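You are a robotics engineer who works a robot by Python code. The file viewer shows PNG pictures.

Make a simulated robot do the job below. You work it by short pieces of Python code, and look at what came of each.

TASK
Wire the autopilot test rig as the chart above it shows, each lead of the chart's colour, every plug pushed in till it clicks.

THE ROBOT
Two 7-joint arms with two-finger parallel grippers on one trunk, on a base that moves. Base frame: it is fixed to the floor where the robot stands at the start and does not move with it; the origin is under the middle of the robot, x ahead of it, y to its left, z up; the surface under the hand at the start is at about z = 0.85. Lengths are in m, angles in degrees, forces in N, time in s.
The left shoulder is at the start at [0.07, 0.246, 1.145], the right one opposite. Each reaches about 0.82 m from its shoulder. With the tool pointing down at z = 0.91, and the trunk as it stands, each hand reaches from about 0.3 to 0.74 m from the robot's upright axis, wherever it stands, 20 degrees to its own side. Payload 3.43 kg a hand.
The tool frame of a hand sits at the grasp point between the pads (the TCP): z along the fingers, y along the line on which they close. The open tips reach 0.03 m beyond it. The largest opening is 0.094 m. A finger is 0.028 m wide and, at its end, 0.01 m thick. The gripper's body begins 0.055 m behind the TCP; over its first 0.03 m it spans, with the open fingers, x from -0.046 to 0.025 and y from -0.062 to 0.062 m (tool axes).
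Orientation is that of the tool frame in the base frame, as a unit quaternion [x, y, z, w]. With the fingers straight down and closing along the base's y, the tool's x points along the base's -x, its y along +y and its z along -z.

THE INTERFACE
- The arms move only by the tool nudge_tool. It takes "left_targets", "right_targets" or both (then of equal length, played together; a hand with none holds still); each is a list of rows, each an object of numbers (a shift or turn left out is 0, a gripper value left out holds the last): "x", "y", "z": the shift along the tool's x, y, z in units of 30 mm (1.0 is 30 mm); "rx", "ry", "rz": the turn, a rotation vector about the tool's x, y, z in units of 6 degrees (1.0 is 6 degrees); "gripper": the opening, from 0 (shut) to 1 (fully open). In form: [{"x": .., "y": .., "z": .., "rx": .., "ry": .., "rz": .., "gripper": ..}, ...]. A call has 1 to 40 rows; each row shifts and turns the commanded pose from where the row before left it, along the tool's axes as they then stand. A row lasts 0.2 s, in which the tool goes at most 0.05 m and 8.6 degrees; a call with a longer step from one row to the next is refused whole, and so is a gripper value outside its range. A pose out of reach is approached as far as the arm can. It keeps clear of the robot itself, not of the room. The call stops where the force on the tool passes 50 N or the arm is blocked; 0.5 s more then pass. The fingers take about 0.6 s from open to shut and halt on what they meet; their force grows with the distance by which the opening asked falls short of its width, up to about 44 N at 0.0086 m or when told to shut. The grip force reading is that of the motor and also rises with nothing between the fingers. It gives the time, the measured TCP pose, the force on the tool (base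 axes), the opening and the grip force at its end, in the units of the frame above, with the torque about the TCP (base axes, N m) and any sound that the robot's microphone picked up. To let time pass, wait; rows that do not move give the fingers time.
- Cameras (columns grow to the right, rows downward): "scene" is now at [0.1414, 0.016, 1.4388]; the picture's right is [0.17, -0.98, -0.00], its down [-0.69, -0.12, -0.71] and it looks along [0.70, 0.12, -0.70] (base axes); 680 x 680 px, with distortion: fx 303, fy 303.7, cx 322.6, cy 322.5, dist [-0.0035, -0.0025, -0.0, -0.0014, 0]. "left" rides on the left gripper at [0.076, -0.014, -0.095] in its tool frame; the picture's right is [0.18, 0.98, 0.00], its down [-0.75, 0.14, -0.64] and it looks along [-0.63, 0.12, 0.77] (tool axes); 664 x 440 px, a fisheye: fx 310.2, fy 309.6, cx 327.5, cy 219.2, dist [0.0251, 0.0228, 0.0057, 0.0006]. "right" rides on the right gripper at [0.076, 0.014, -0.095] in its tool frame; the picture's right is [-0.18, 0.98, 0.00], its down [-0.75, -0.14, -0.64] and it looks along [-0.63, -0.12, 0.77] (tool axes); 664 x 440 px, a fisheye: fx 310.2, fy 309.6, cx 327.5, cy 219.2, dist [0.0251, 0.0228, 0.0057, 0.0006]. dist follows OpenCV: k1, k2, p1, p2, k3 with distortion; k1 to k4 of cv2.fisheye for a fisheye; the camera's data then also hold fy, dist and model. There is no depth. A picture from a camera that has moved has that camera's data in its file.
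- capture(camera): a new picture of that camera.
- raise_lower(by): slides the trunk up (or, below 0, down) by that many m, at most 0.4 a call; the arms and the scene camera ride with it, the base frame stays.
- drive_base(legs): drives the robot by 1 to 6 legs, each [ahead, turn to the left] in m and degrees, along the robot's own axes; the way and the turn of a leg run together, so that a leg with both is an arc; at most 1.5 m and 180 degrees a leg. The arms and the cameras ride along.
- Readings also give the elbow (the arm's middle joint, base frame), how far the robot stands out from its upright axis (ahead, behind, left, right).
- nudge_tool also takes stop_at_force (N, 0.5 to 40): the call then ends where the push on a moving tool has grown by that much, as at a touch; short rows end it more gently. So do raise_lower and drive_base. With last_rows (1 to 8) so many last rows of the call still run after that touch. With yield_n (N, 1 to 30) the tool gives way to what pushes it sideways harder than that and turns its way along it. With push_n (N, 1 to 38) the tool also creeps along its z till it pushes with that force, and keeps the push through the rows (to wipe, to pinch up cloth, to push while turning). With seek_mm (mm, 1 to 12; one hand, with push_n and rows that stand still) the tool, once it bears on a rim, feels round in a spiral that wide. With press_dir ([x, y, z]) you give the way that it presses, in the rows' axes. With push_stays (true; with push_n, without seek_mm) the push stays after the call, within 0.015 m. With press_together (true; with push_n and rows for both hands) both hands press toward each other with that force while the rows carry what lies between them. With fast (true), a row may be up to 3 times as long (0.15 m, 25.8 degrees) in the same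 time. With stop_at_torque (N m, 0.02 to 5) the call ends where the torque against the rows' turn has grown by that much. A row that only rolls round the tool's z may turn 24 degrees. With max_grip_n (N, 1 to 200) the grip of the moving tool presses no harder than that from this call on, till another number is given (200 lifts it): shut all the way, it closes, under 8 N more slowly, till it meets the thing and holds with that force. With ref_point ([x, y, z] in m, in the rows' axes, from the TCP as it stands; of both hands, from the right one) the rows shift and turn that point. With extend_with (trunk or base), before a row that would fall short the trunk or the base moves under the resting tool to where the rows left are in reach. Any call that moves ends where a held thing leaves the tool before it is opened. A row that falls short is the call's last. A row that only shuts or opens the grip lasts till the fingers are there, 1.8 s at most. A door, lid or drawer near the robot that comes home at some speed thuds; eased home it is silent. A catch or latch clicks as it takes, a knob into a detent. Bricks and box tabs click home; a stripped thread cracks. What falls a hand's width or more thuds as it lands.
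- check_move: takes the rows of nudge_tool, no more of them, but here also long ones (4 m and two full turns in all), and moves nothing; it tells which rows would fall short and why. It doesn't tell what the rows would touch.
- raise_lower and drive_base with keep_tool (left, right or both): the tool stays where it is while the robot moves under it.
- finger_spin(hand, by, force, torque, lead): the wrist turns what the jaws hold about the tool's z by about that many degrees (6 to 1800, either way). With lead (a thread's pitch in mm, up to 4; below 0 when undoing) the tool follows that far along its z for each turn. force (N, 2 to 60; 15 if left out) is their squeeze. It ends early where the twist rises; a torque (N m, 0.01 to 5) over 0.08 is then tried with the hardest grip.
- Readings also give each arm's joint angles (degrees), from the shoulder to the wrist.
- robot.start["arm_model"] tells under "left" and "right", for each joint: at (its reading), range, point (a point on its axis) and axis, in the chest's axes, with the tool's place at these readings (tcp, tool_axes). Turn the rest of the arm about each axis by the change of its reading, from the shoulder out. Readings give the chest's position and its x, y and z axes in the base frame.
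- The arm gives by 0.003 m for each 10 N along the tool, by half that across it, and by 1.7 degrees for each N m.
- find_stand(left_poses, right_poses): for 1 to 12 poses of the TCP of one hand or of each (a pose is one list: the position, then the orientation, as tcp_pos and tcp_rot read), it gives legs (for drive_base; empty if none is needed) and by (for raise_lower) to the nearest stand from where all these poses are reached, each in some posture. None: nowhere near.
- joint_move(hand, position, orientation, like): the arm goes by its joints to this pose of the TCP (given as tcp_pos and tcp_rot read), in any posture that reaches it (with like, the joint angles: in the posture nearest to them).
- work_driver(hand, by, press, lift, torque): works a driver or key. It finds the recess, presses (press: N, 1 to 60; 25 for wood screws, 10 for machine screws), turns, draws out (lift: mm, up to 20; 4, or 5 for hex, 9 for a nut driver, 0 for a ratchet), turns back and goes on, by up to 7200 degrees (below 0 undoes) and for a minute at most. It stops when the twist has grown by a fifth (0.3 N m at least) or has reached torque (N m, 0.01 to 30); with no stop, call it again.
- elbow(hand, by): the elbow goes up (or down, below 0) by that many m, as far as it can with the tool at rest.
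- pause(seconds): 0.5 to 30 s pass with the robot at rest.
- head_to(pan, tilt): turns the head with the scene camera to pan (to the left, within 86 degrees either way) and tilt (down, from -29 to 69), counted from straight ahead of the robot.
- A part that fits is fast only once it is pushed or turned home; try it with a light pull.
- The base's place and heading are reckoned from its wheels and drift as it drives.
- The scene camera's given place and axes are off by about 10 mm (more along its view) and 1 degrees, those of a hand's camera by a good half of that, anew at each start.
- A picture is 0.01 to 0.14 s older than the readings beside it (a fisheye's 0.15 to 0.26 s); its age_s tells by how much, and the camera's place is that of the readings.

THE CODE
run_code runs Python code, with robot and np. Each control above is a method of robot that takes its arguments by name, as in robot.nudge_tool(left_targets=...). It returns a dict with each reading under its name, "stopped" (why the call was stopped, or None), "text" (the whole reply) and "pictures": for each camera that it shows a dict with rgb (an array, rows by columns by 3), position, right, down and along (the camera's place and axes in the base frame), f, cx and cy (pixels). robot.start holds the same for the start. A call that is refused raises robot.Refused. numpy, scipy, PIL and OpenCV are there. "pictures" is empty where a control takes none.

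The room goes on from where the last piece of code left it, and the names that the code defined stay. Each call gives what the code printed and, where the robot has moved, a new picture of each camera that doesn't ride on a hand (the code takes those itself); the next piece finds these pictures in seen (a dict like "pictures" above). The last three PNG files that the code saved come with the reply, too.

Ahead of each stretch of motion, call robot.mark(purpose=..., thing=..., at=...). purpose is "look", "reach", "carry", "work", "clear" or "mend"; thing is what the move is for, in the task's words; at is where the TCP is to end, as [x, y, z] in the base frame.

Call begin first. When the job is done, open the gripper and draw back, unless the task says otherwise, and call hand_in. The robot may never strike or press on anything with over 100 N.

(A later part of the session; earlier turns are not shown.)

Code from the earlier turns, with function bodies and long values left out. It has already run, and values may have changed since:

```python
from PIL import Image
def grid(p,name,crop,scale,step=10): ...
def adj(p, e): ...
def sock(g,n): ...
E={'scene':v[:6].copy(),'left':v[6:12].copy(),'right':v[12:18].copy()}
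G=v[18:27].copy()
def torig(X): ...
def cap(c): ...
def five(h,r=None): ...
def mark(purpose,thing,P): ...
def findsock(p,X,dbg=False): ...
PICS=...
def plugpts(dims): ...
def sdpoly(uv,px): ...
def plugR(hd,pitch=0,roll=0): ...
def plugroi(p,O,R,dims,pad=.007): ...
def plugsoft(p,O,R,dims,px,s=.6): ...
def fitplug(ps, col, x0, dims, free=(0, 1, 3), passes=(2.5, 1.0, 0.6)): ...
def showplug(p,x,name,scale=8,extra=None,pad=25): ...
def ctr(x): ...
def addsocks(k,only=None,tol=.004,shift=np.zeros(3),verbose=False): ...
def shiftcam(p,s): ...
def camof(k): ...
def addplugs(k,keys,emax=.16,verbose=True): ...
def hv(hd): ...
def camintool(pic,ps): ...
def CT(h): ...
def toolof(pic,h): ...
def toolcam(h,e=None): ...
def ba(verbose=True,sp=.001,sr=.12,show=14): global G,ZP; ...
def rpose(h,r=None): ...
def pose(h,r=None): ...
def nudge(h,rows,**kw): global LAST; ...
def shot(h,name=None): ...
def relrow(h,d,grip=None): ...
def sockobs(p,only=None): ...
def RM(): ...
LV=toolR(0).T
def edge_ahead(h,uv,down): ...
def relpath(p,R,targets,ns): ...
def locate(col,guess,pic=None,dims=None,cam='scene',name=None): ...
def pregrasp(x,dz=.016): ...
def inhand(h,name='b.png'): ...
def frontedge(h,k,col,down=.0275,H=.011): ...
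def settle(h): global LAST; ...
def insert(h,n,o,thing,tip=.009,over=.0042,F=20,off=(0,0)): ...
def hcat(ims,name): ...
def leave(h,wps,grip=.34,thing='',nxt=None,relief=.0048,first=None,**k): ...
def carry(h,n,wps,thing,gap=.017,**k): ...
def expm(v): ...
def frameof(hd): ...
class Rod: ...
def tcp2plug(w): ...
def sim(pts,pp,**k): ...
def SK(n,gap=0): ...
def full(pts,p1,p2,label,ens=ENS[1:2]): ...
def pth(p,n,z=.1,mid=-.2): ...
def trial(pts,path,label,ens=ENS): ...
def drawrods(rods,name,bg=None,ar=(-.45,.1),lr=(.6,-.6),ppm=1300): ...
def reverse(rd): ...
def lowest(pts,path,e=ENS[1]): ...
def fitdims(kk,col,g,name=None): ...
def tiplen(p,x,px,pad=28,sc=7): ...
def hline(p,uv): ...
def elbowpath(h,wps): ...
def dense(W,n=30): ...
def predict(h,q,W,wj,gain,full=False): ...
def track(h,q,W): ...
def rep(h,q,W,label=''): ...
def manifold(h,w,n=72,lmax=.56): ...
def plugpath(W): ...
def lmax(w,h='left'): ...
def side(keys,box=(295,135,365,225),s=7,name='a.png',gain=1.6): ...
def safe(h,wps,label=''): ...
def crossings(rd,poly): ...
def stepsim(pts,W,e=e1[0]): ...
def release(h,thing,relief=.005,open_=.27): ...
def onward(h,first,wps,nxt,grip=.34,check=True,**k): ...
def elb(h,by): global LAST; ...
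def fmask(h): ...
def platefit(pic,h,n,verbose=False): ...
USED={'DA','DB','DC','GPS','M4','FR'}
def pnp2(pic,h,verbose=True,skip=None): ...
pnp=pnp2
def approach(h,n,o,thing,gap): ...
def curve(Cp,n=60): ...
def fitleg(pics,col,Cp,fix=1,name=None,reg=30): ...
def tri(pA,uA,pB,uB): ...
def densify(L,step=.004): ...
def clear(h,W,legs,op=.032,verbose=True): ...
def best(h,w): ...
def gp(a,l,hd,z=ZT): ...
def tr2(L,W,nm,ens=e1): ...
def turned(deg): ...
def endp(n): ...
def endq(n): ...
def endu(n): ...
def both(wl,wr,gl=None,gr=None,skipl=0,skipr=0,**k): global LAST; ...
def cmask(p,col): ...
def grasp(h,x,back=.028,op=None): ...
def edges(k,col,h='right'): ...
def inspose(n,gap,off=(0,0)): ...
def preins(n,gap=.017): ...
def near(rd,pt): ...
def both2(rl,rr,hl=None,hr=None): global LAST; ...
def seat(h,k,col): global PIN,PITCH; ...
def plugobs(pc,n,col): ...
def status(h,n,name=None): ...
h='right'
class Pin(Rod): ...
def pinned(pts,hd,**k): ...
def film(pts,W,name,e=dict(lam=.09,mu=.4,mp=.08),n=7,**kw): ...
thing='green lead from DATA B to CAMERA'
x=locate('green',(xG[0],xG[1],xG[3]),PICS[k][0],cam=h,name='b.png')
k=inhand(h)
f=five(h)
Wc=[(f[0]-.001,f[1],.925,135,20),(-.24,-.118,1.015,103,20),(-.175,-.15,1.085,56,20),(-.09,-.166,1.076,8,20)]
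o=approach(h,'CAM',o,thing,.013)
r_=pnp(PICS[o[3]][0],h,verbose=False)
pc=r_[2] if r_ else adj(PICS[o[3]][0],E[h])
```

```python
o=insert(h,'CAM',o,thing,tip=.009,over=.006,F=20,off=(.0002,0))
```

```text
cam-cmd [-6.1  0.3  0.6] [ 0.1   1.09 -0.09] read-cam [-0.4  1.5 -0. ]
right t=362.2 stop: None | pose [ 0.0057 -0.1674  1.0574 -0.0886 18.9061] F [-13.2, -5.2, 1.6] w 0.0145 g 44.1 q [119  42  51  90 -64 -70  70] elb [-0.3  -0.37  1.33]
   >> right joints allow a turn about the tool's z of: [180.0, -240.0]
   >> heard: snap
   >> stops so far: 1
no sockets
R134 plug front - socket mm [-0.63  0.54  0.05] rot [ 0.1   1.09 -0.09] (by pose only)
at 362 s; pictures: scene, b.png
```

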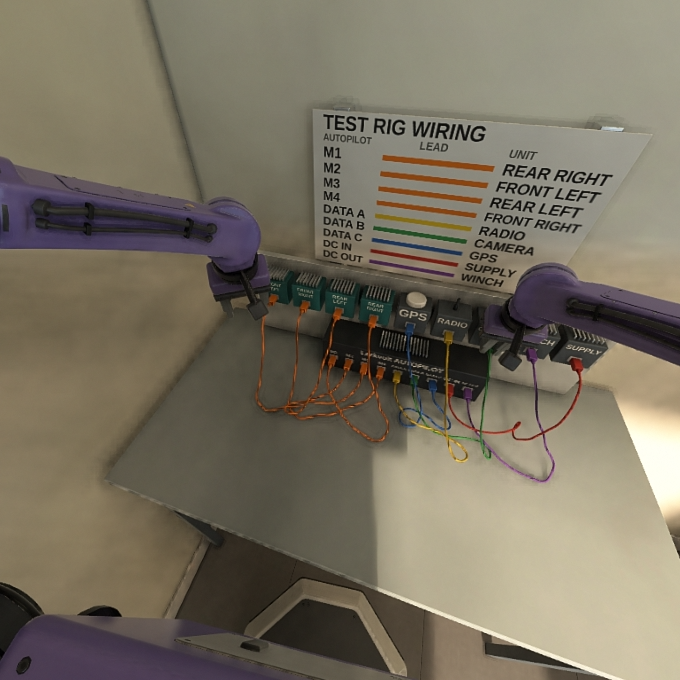

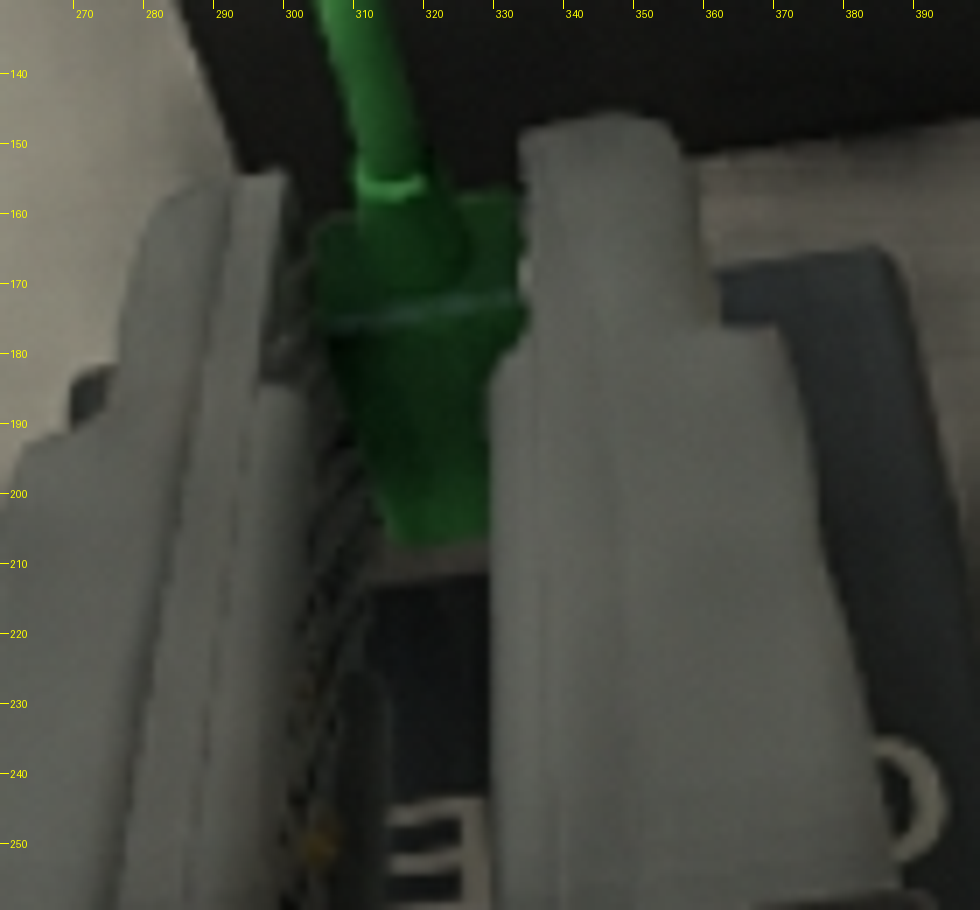

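```python
USED.add('CAM'); first=release(h,thing,relief=.0055)
Wf=[(-.075,-.22,1.125,8,20),(-.14,-.30,1.15,18,20)]
mark('clear',thing,Wf[-1])
onward(h,first,Wf,None,grip=.6)
sc=cap('scene'); Image.fromarray(sc['rgb']).crop((225,240,635,500)).resize((1435,910),Image.BICUBIC).save('a.png'); k=shot(h,'b.png'); kl=shot('left','c.png')
```

```text
cam-cmd [ 5.6  1.7 -1.4] [-0.23 -0.8  -0.01] read-cam [ 1.2 -0.3 -0.4]
 margins [22 56 97 22 98 61 98] q6 [-103.  -68.] elb l max -0.373 end [ 148   91   48  122  -57 -103   53] [-0.47 -0.51  1.24]
   cam-cmd [-0.6 -0.7 -0.9] [ 0.26 -0.05  0.19] read-cam [ 1.8 -1.5 -0.7]
right t=365.6 stop: None | pose [-0.1406 -0.3007  1.1491 18.1888 20.13  ] F [-0.3, 0.1, -0.1] w 0.0569 g 0.0 q [ 150   91   46  122  -57 -102   53] elb [-0.47 -0.51  1.25]
   >> right joints allow a turn about the tool's z of: [120.0, -220.0]
   >> stops so far: 1
at 366 s; pictures: scene, a.png, b.png, c.png
```

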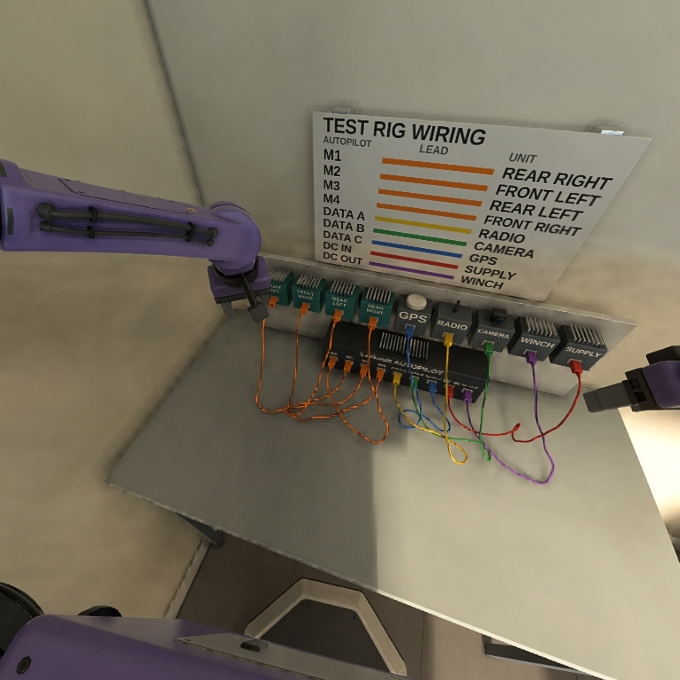

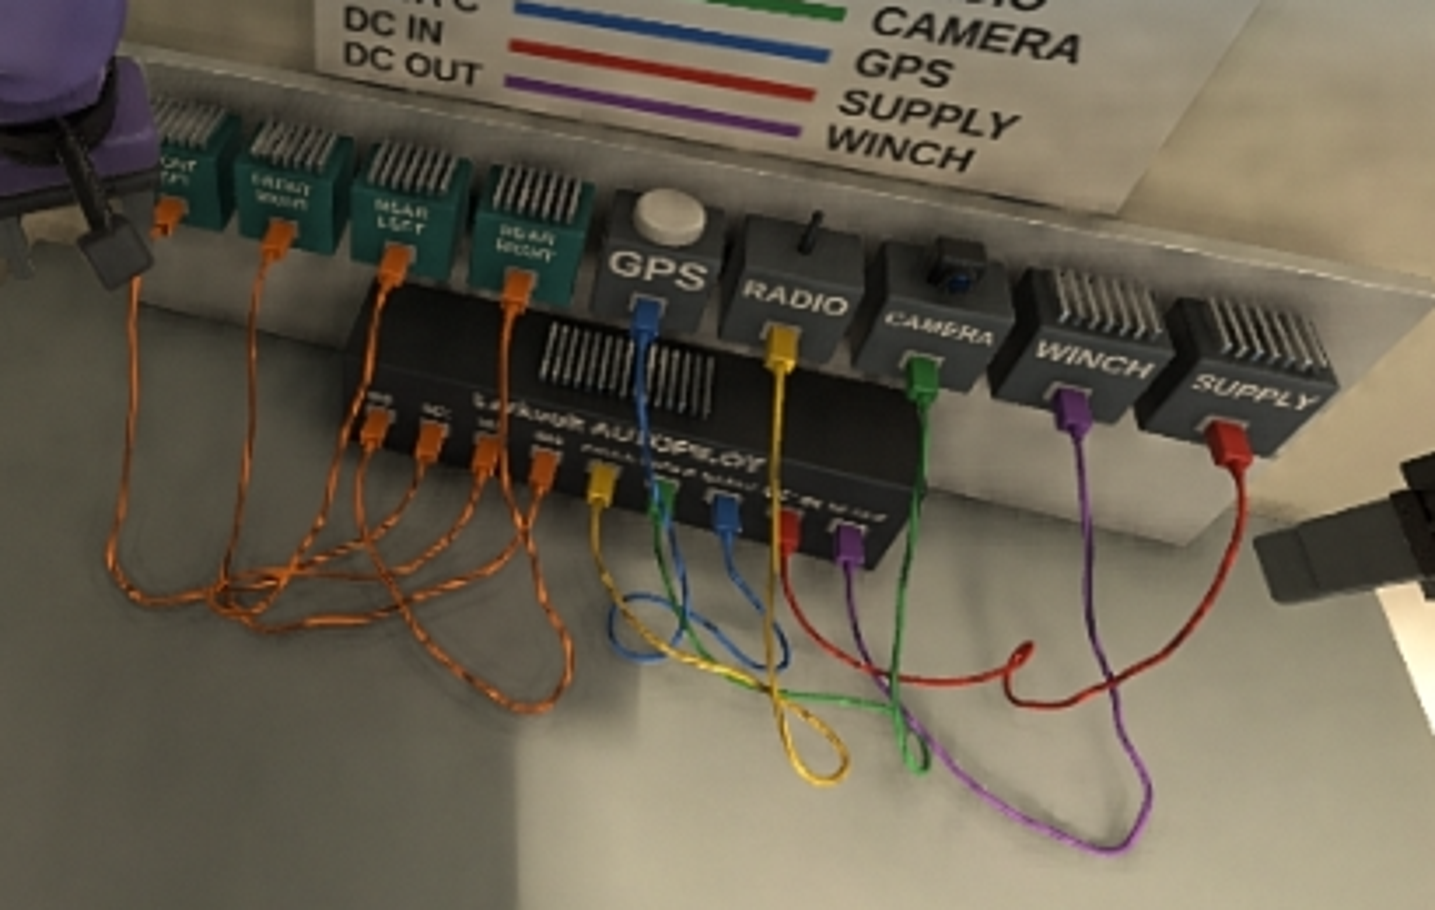

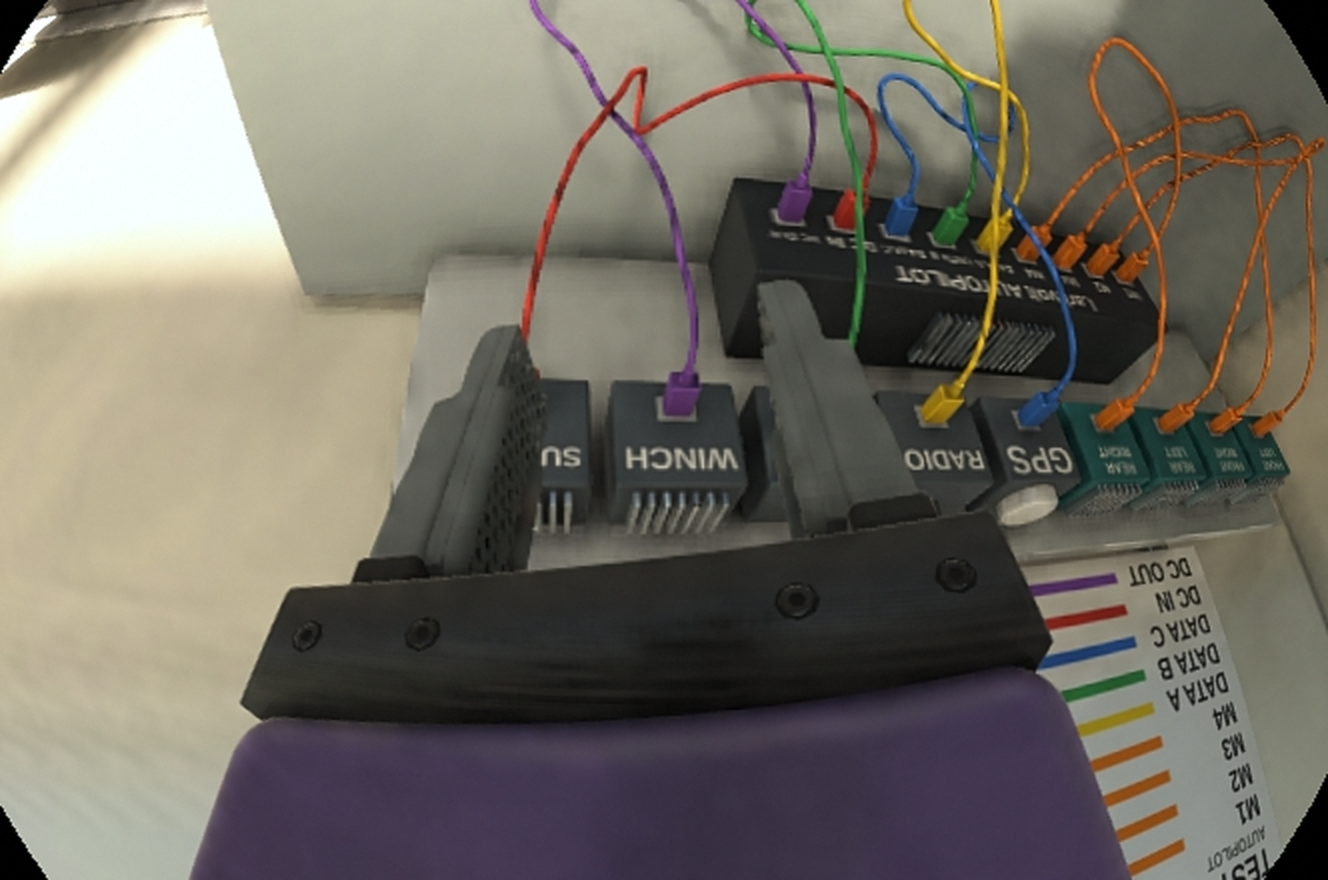

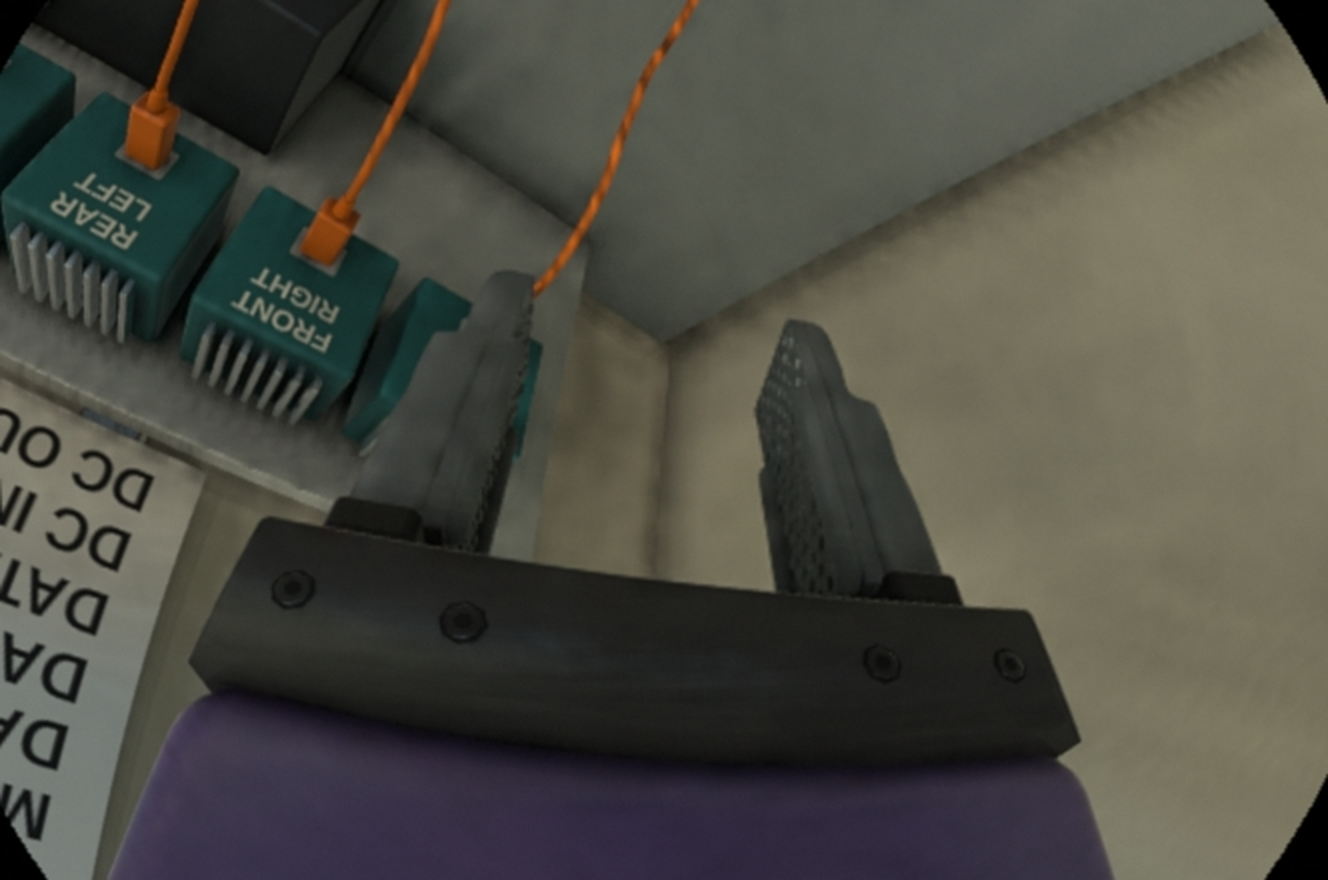

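```python
cols=dict(M1='orange',M2='orange',M3='orange',M4='orange',DA='yellow',DB='green',DC='blue',DCIN='red',DCOUT='purple',FL='orange',FR='orange',RL='orange',RR='orange',GPS='blue',RADIO='yellow',CAM='green',WINCH='purple',SUPPLY='red')
S_=adj(sc,E['scene']); H_=adj(PICS[k][0],E['right'])
for n,c in cols.items():
    S=torig(sock(G,n))[0]; out=[]
    for p in(S_,H_):
        try: x_,e=fitplug([p],c,[S[0],S[1],S[2],0],[.026,.015,.011],free=(0,1),passes=(1.2,.6)); out.append((round((x_[0]-S[0])*1000,1),round(e,2)))
        except Exception as ex: out.append(None)
    print(n,out)
Image.fromarray(np.clip(PICS[k][0]['rgb']*1.4,0,255).astype(np.uint8)).crop((495,5,664,255)).resize((845,1250),Image.LANCZOS).save('a.png')
Image.fromarray(np.clip(sc['rgb']*1.4,0,255).astype(np.uint8)).crop((245,290,400,455)).resize((1085,1155),Image.LANCZOS).save('b.png')
```

```text
M1 [(np.float64(-2.6), 0.54), (np.float64(-5.9), 0.34)]
M2 [(np.float64(-2.9), 0.44), (np.float64(-6.0), 0.39)]
M3 [(np.float64(0.1), 0.56), (np.float64(-6.2), 0.34)]
M4 [(np.float64(-3.1), 0.39), (np.float64(-6.1), 0.41)]
DA [(np.float64(-2.6), 0.38), (np.float64(-6.1), 0.43)]
DB [(np.float64(-1.2), 0.37), (np.float64(-5.3), 0.2)]
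DC [(np.float64(-1.9), 0.19), (np.float64(-5.7), 0.24)]
DCIN [(np.float64(-0.8), 0.24), (np.float64(-4.2), 0.38)]
DCOUT [(np.float64(-1.6), 0.18), (np.float64(-4.6), 0.14)]
FL [(np.float64(-1.1), 0.2), (np.float64(-8.2), 0.2)]
FR [(np.float64(-2.2), 0.21), (np.float64(-9.1), 0.21)]
RL [(np.float64(-5.4), 0.34), (np.float64(-7.6), 0.2)]
RR [(np.float64(-5.0), 0.34), (np.float64(-6.8), 0.19)]
GPS [(np.float64(-3.9), 0.2), (np.float64(-6.6), 0.19)]
RADIO [(np.float64(-5.3), 0.32), (np.float64(-6.4), 0.2)]
CAM [(np.float64(-2.0), 0.18), (np.float64(145.6), 0.0)]
WINCH [(np.float64(0.3), 0.2), (np.float64(-4.5), 0.12)]
SUPPLY [(np.float64(-0.1), 0.16), (np.float64(141.1), 0.0)]
at 366 s; pictures: a.png, b.png
```

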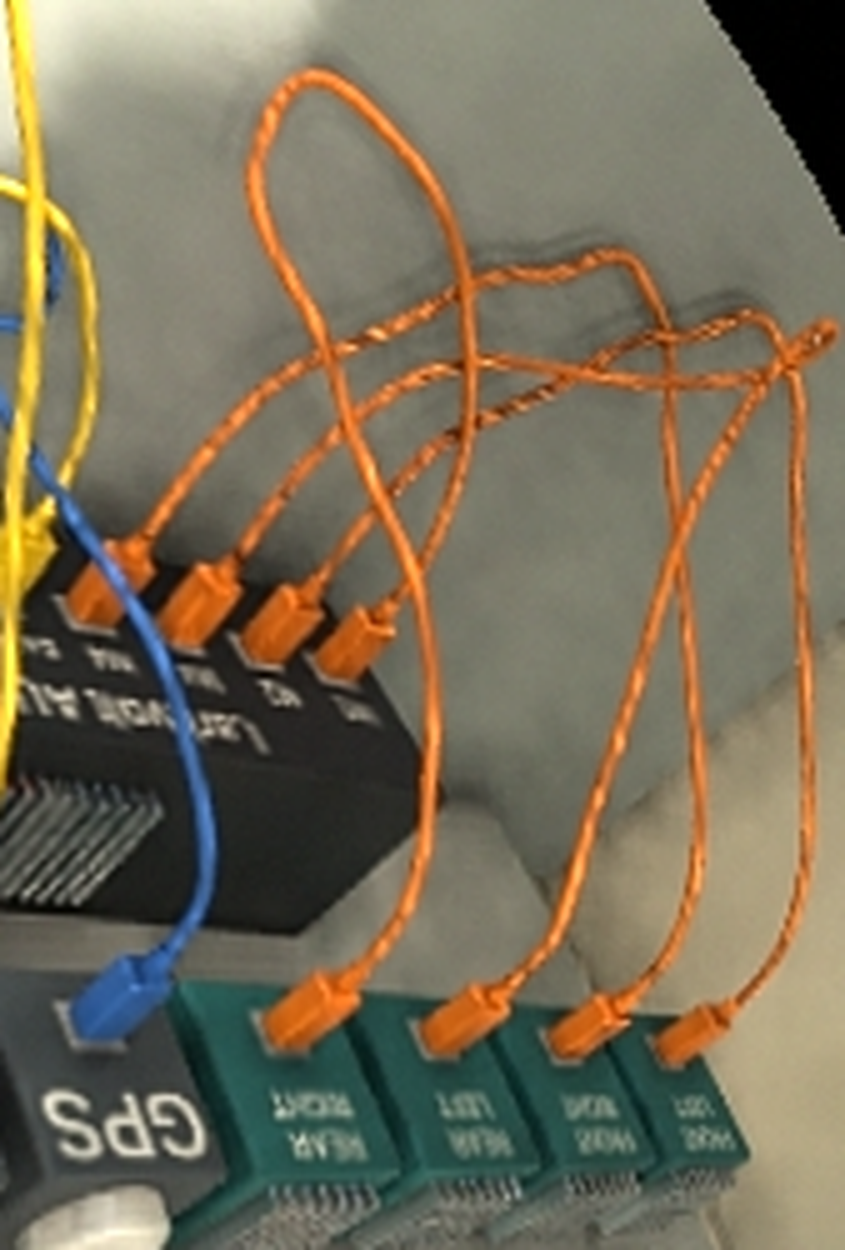

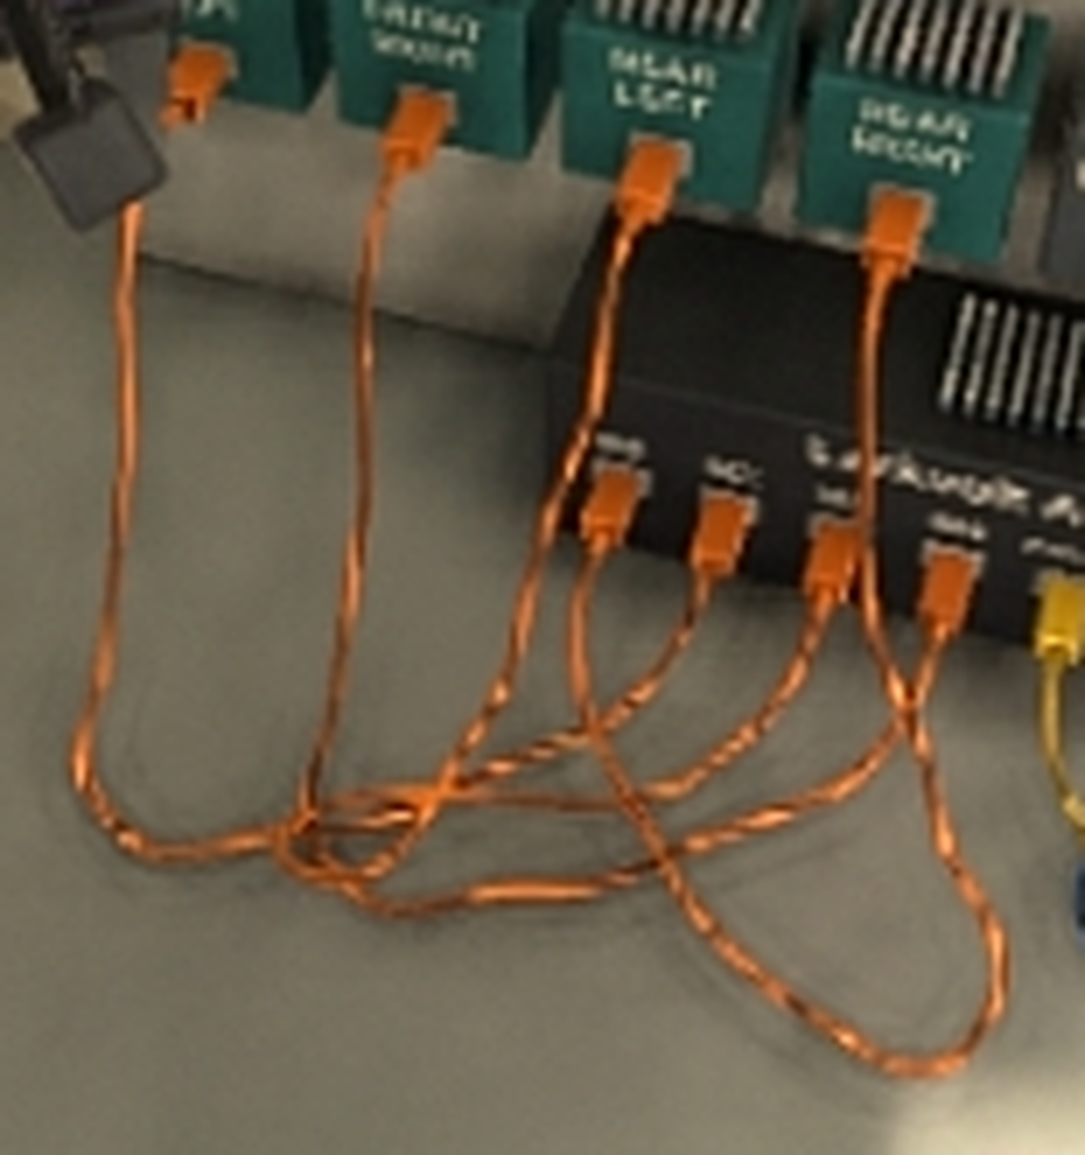

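Request:
hand_in()

```text
Handed in.
```

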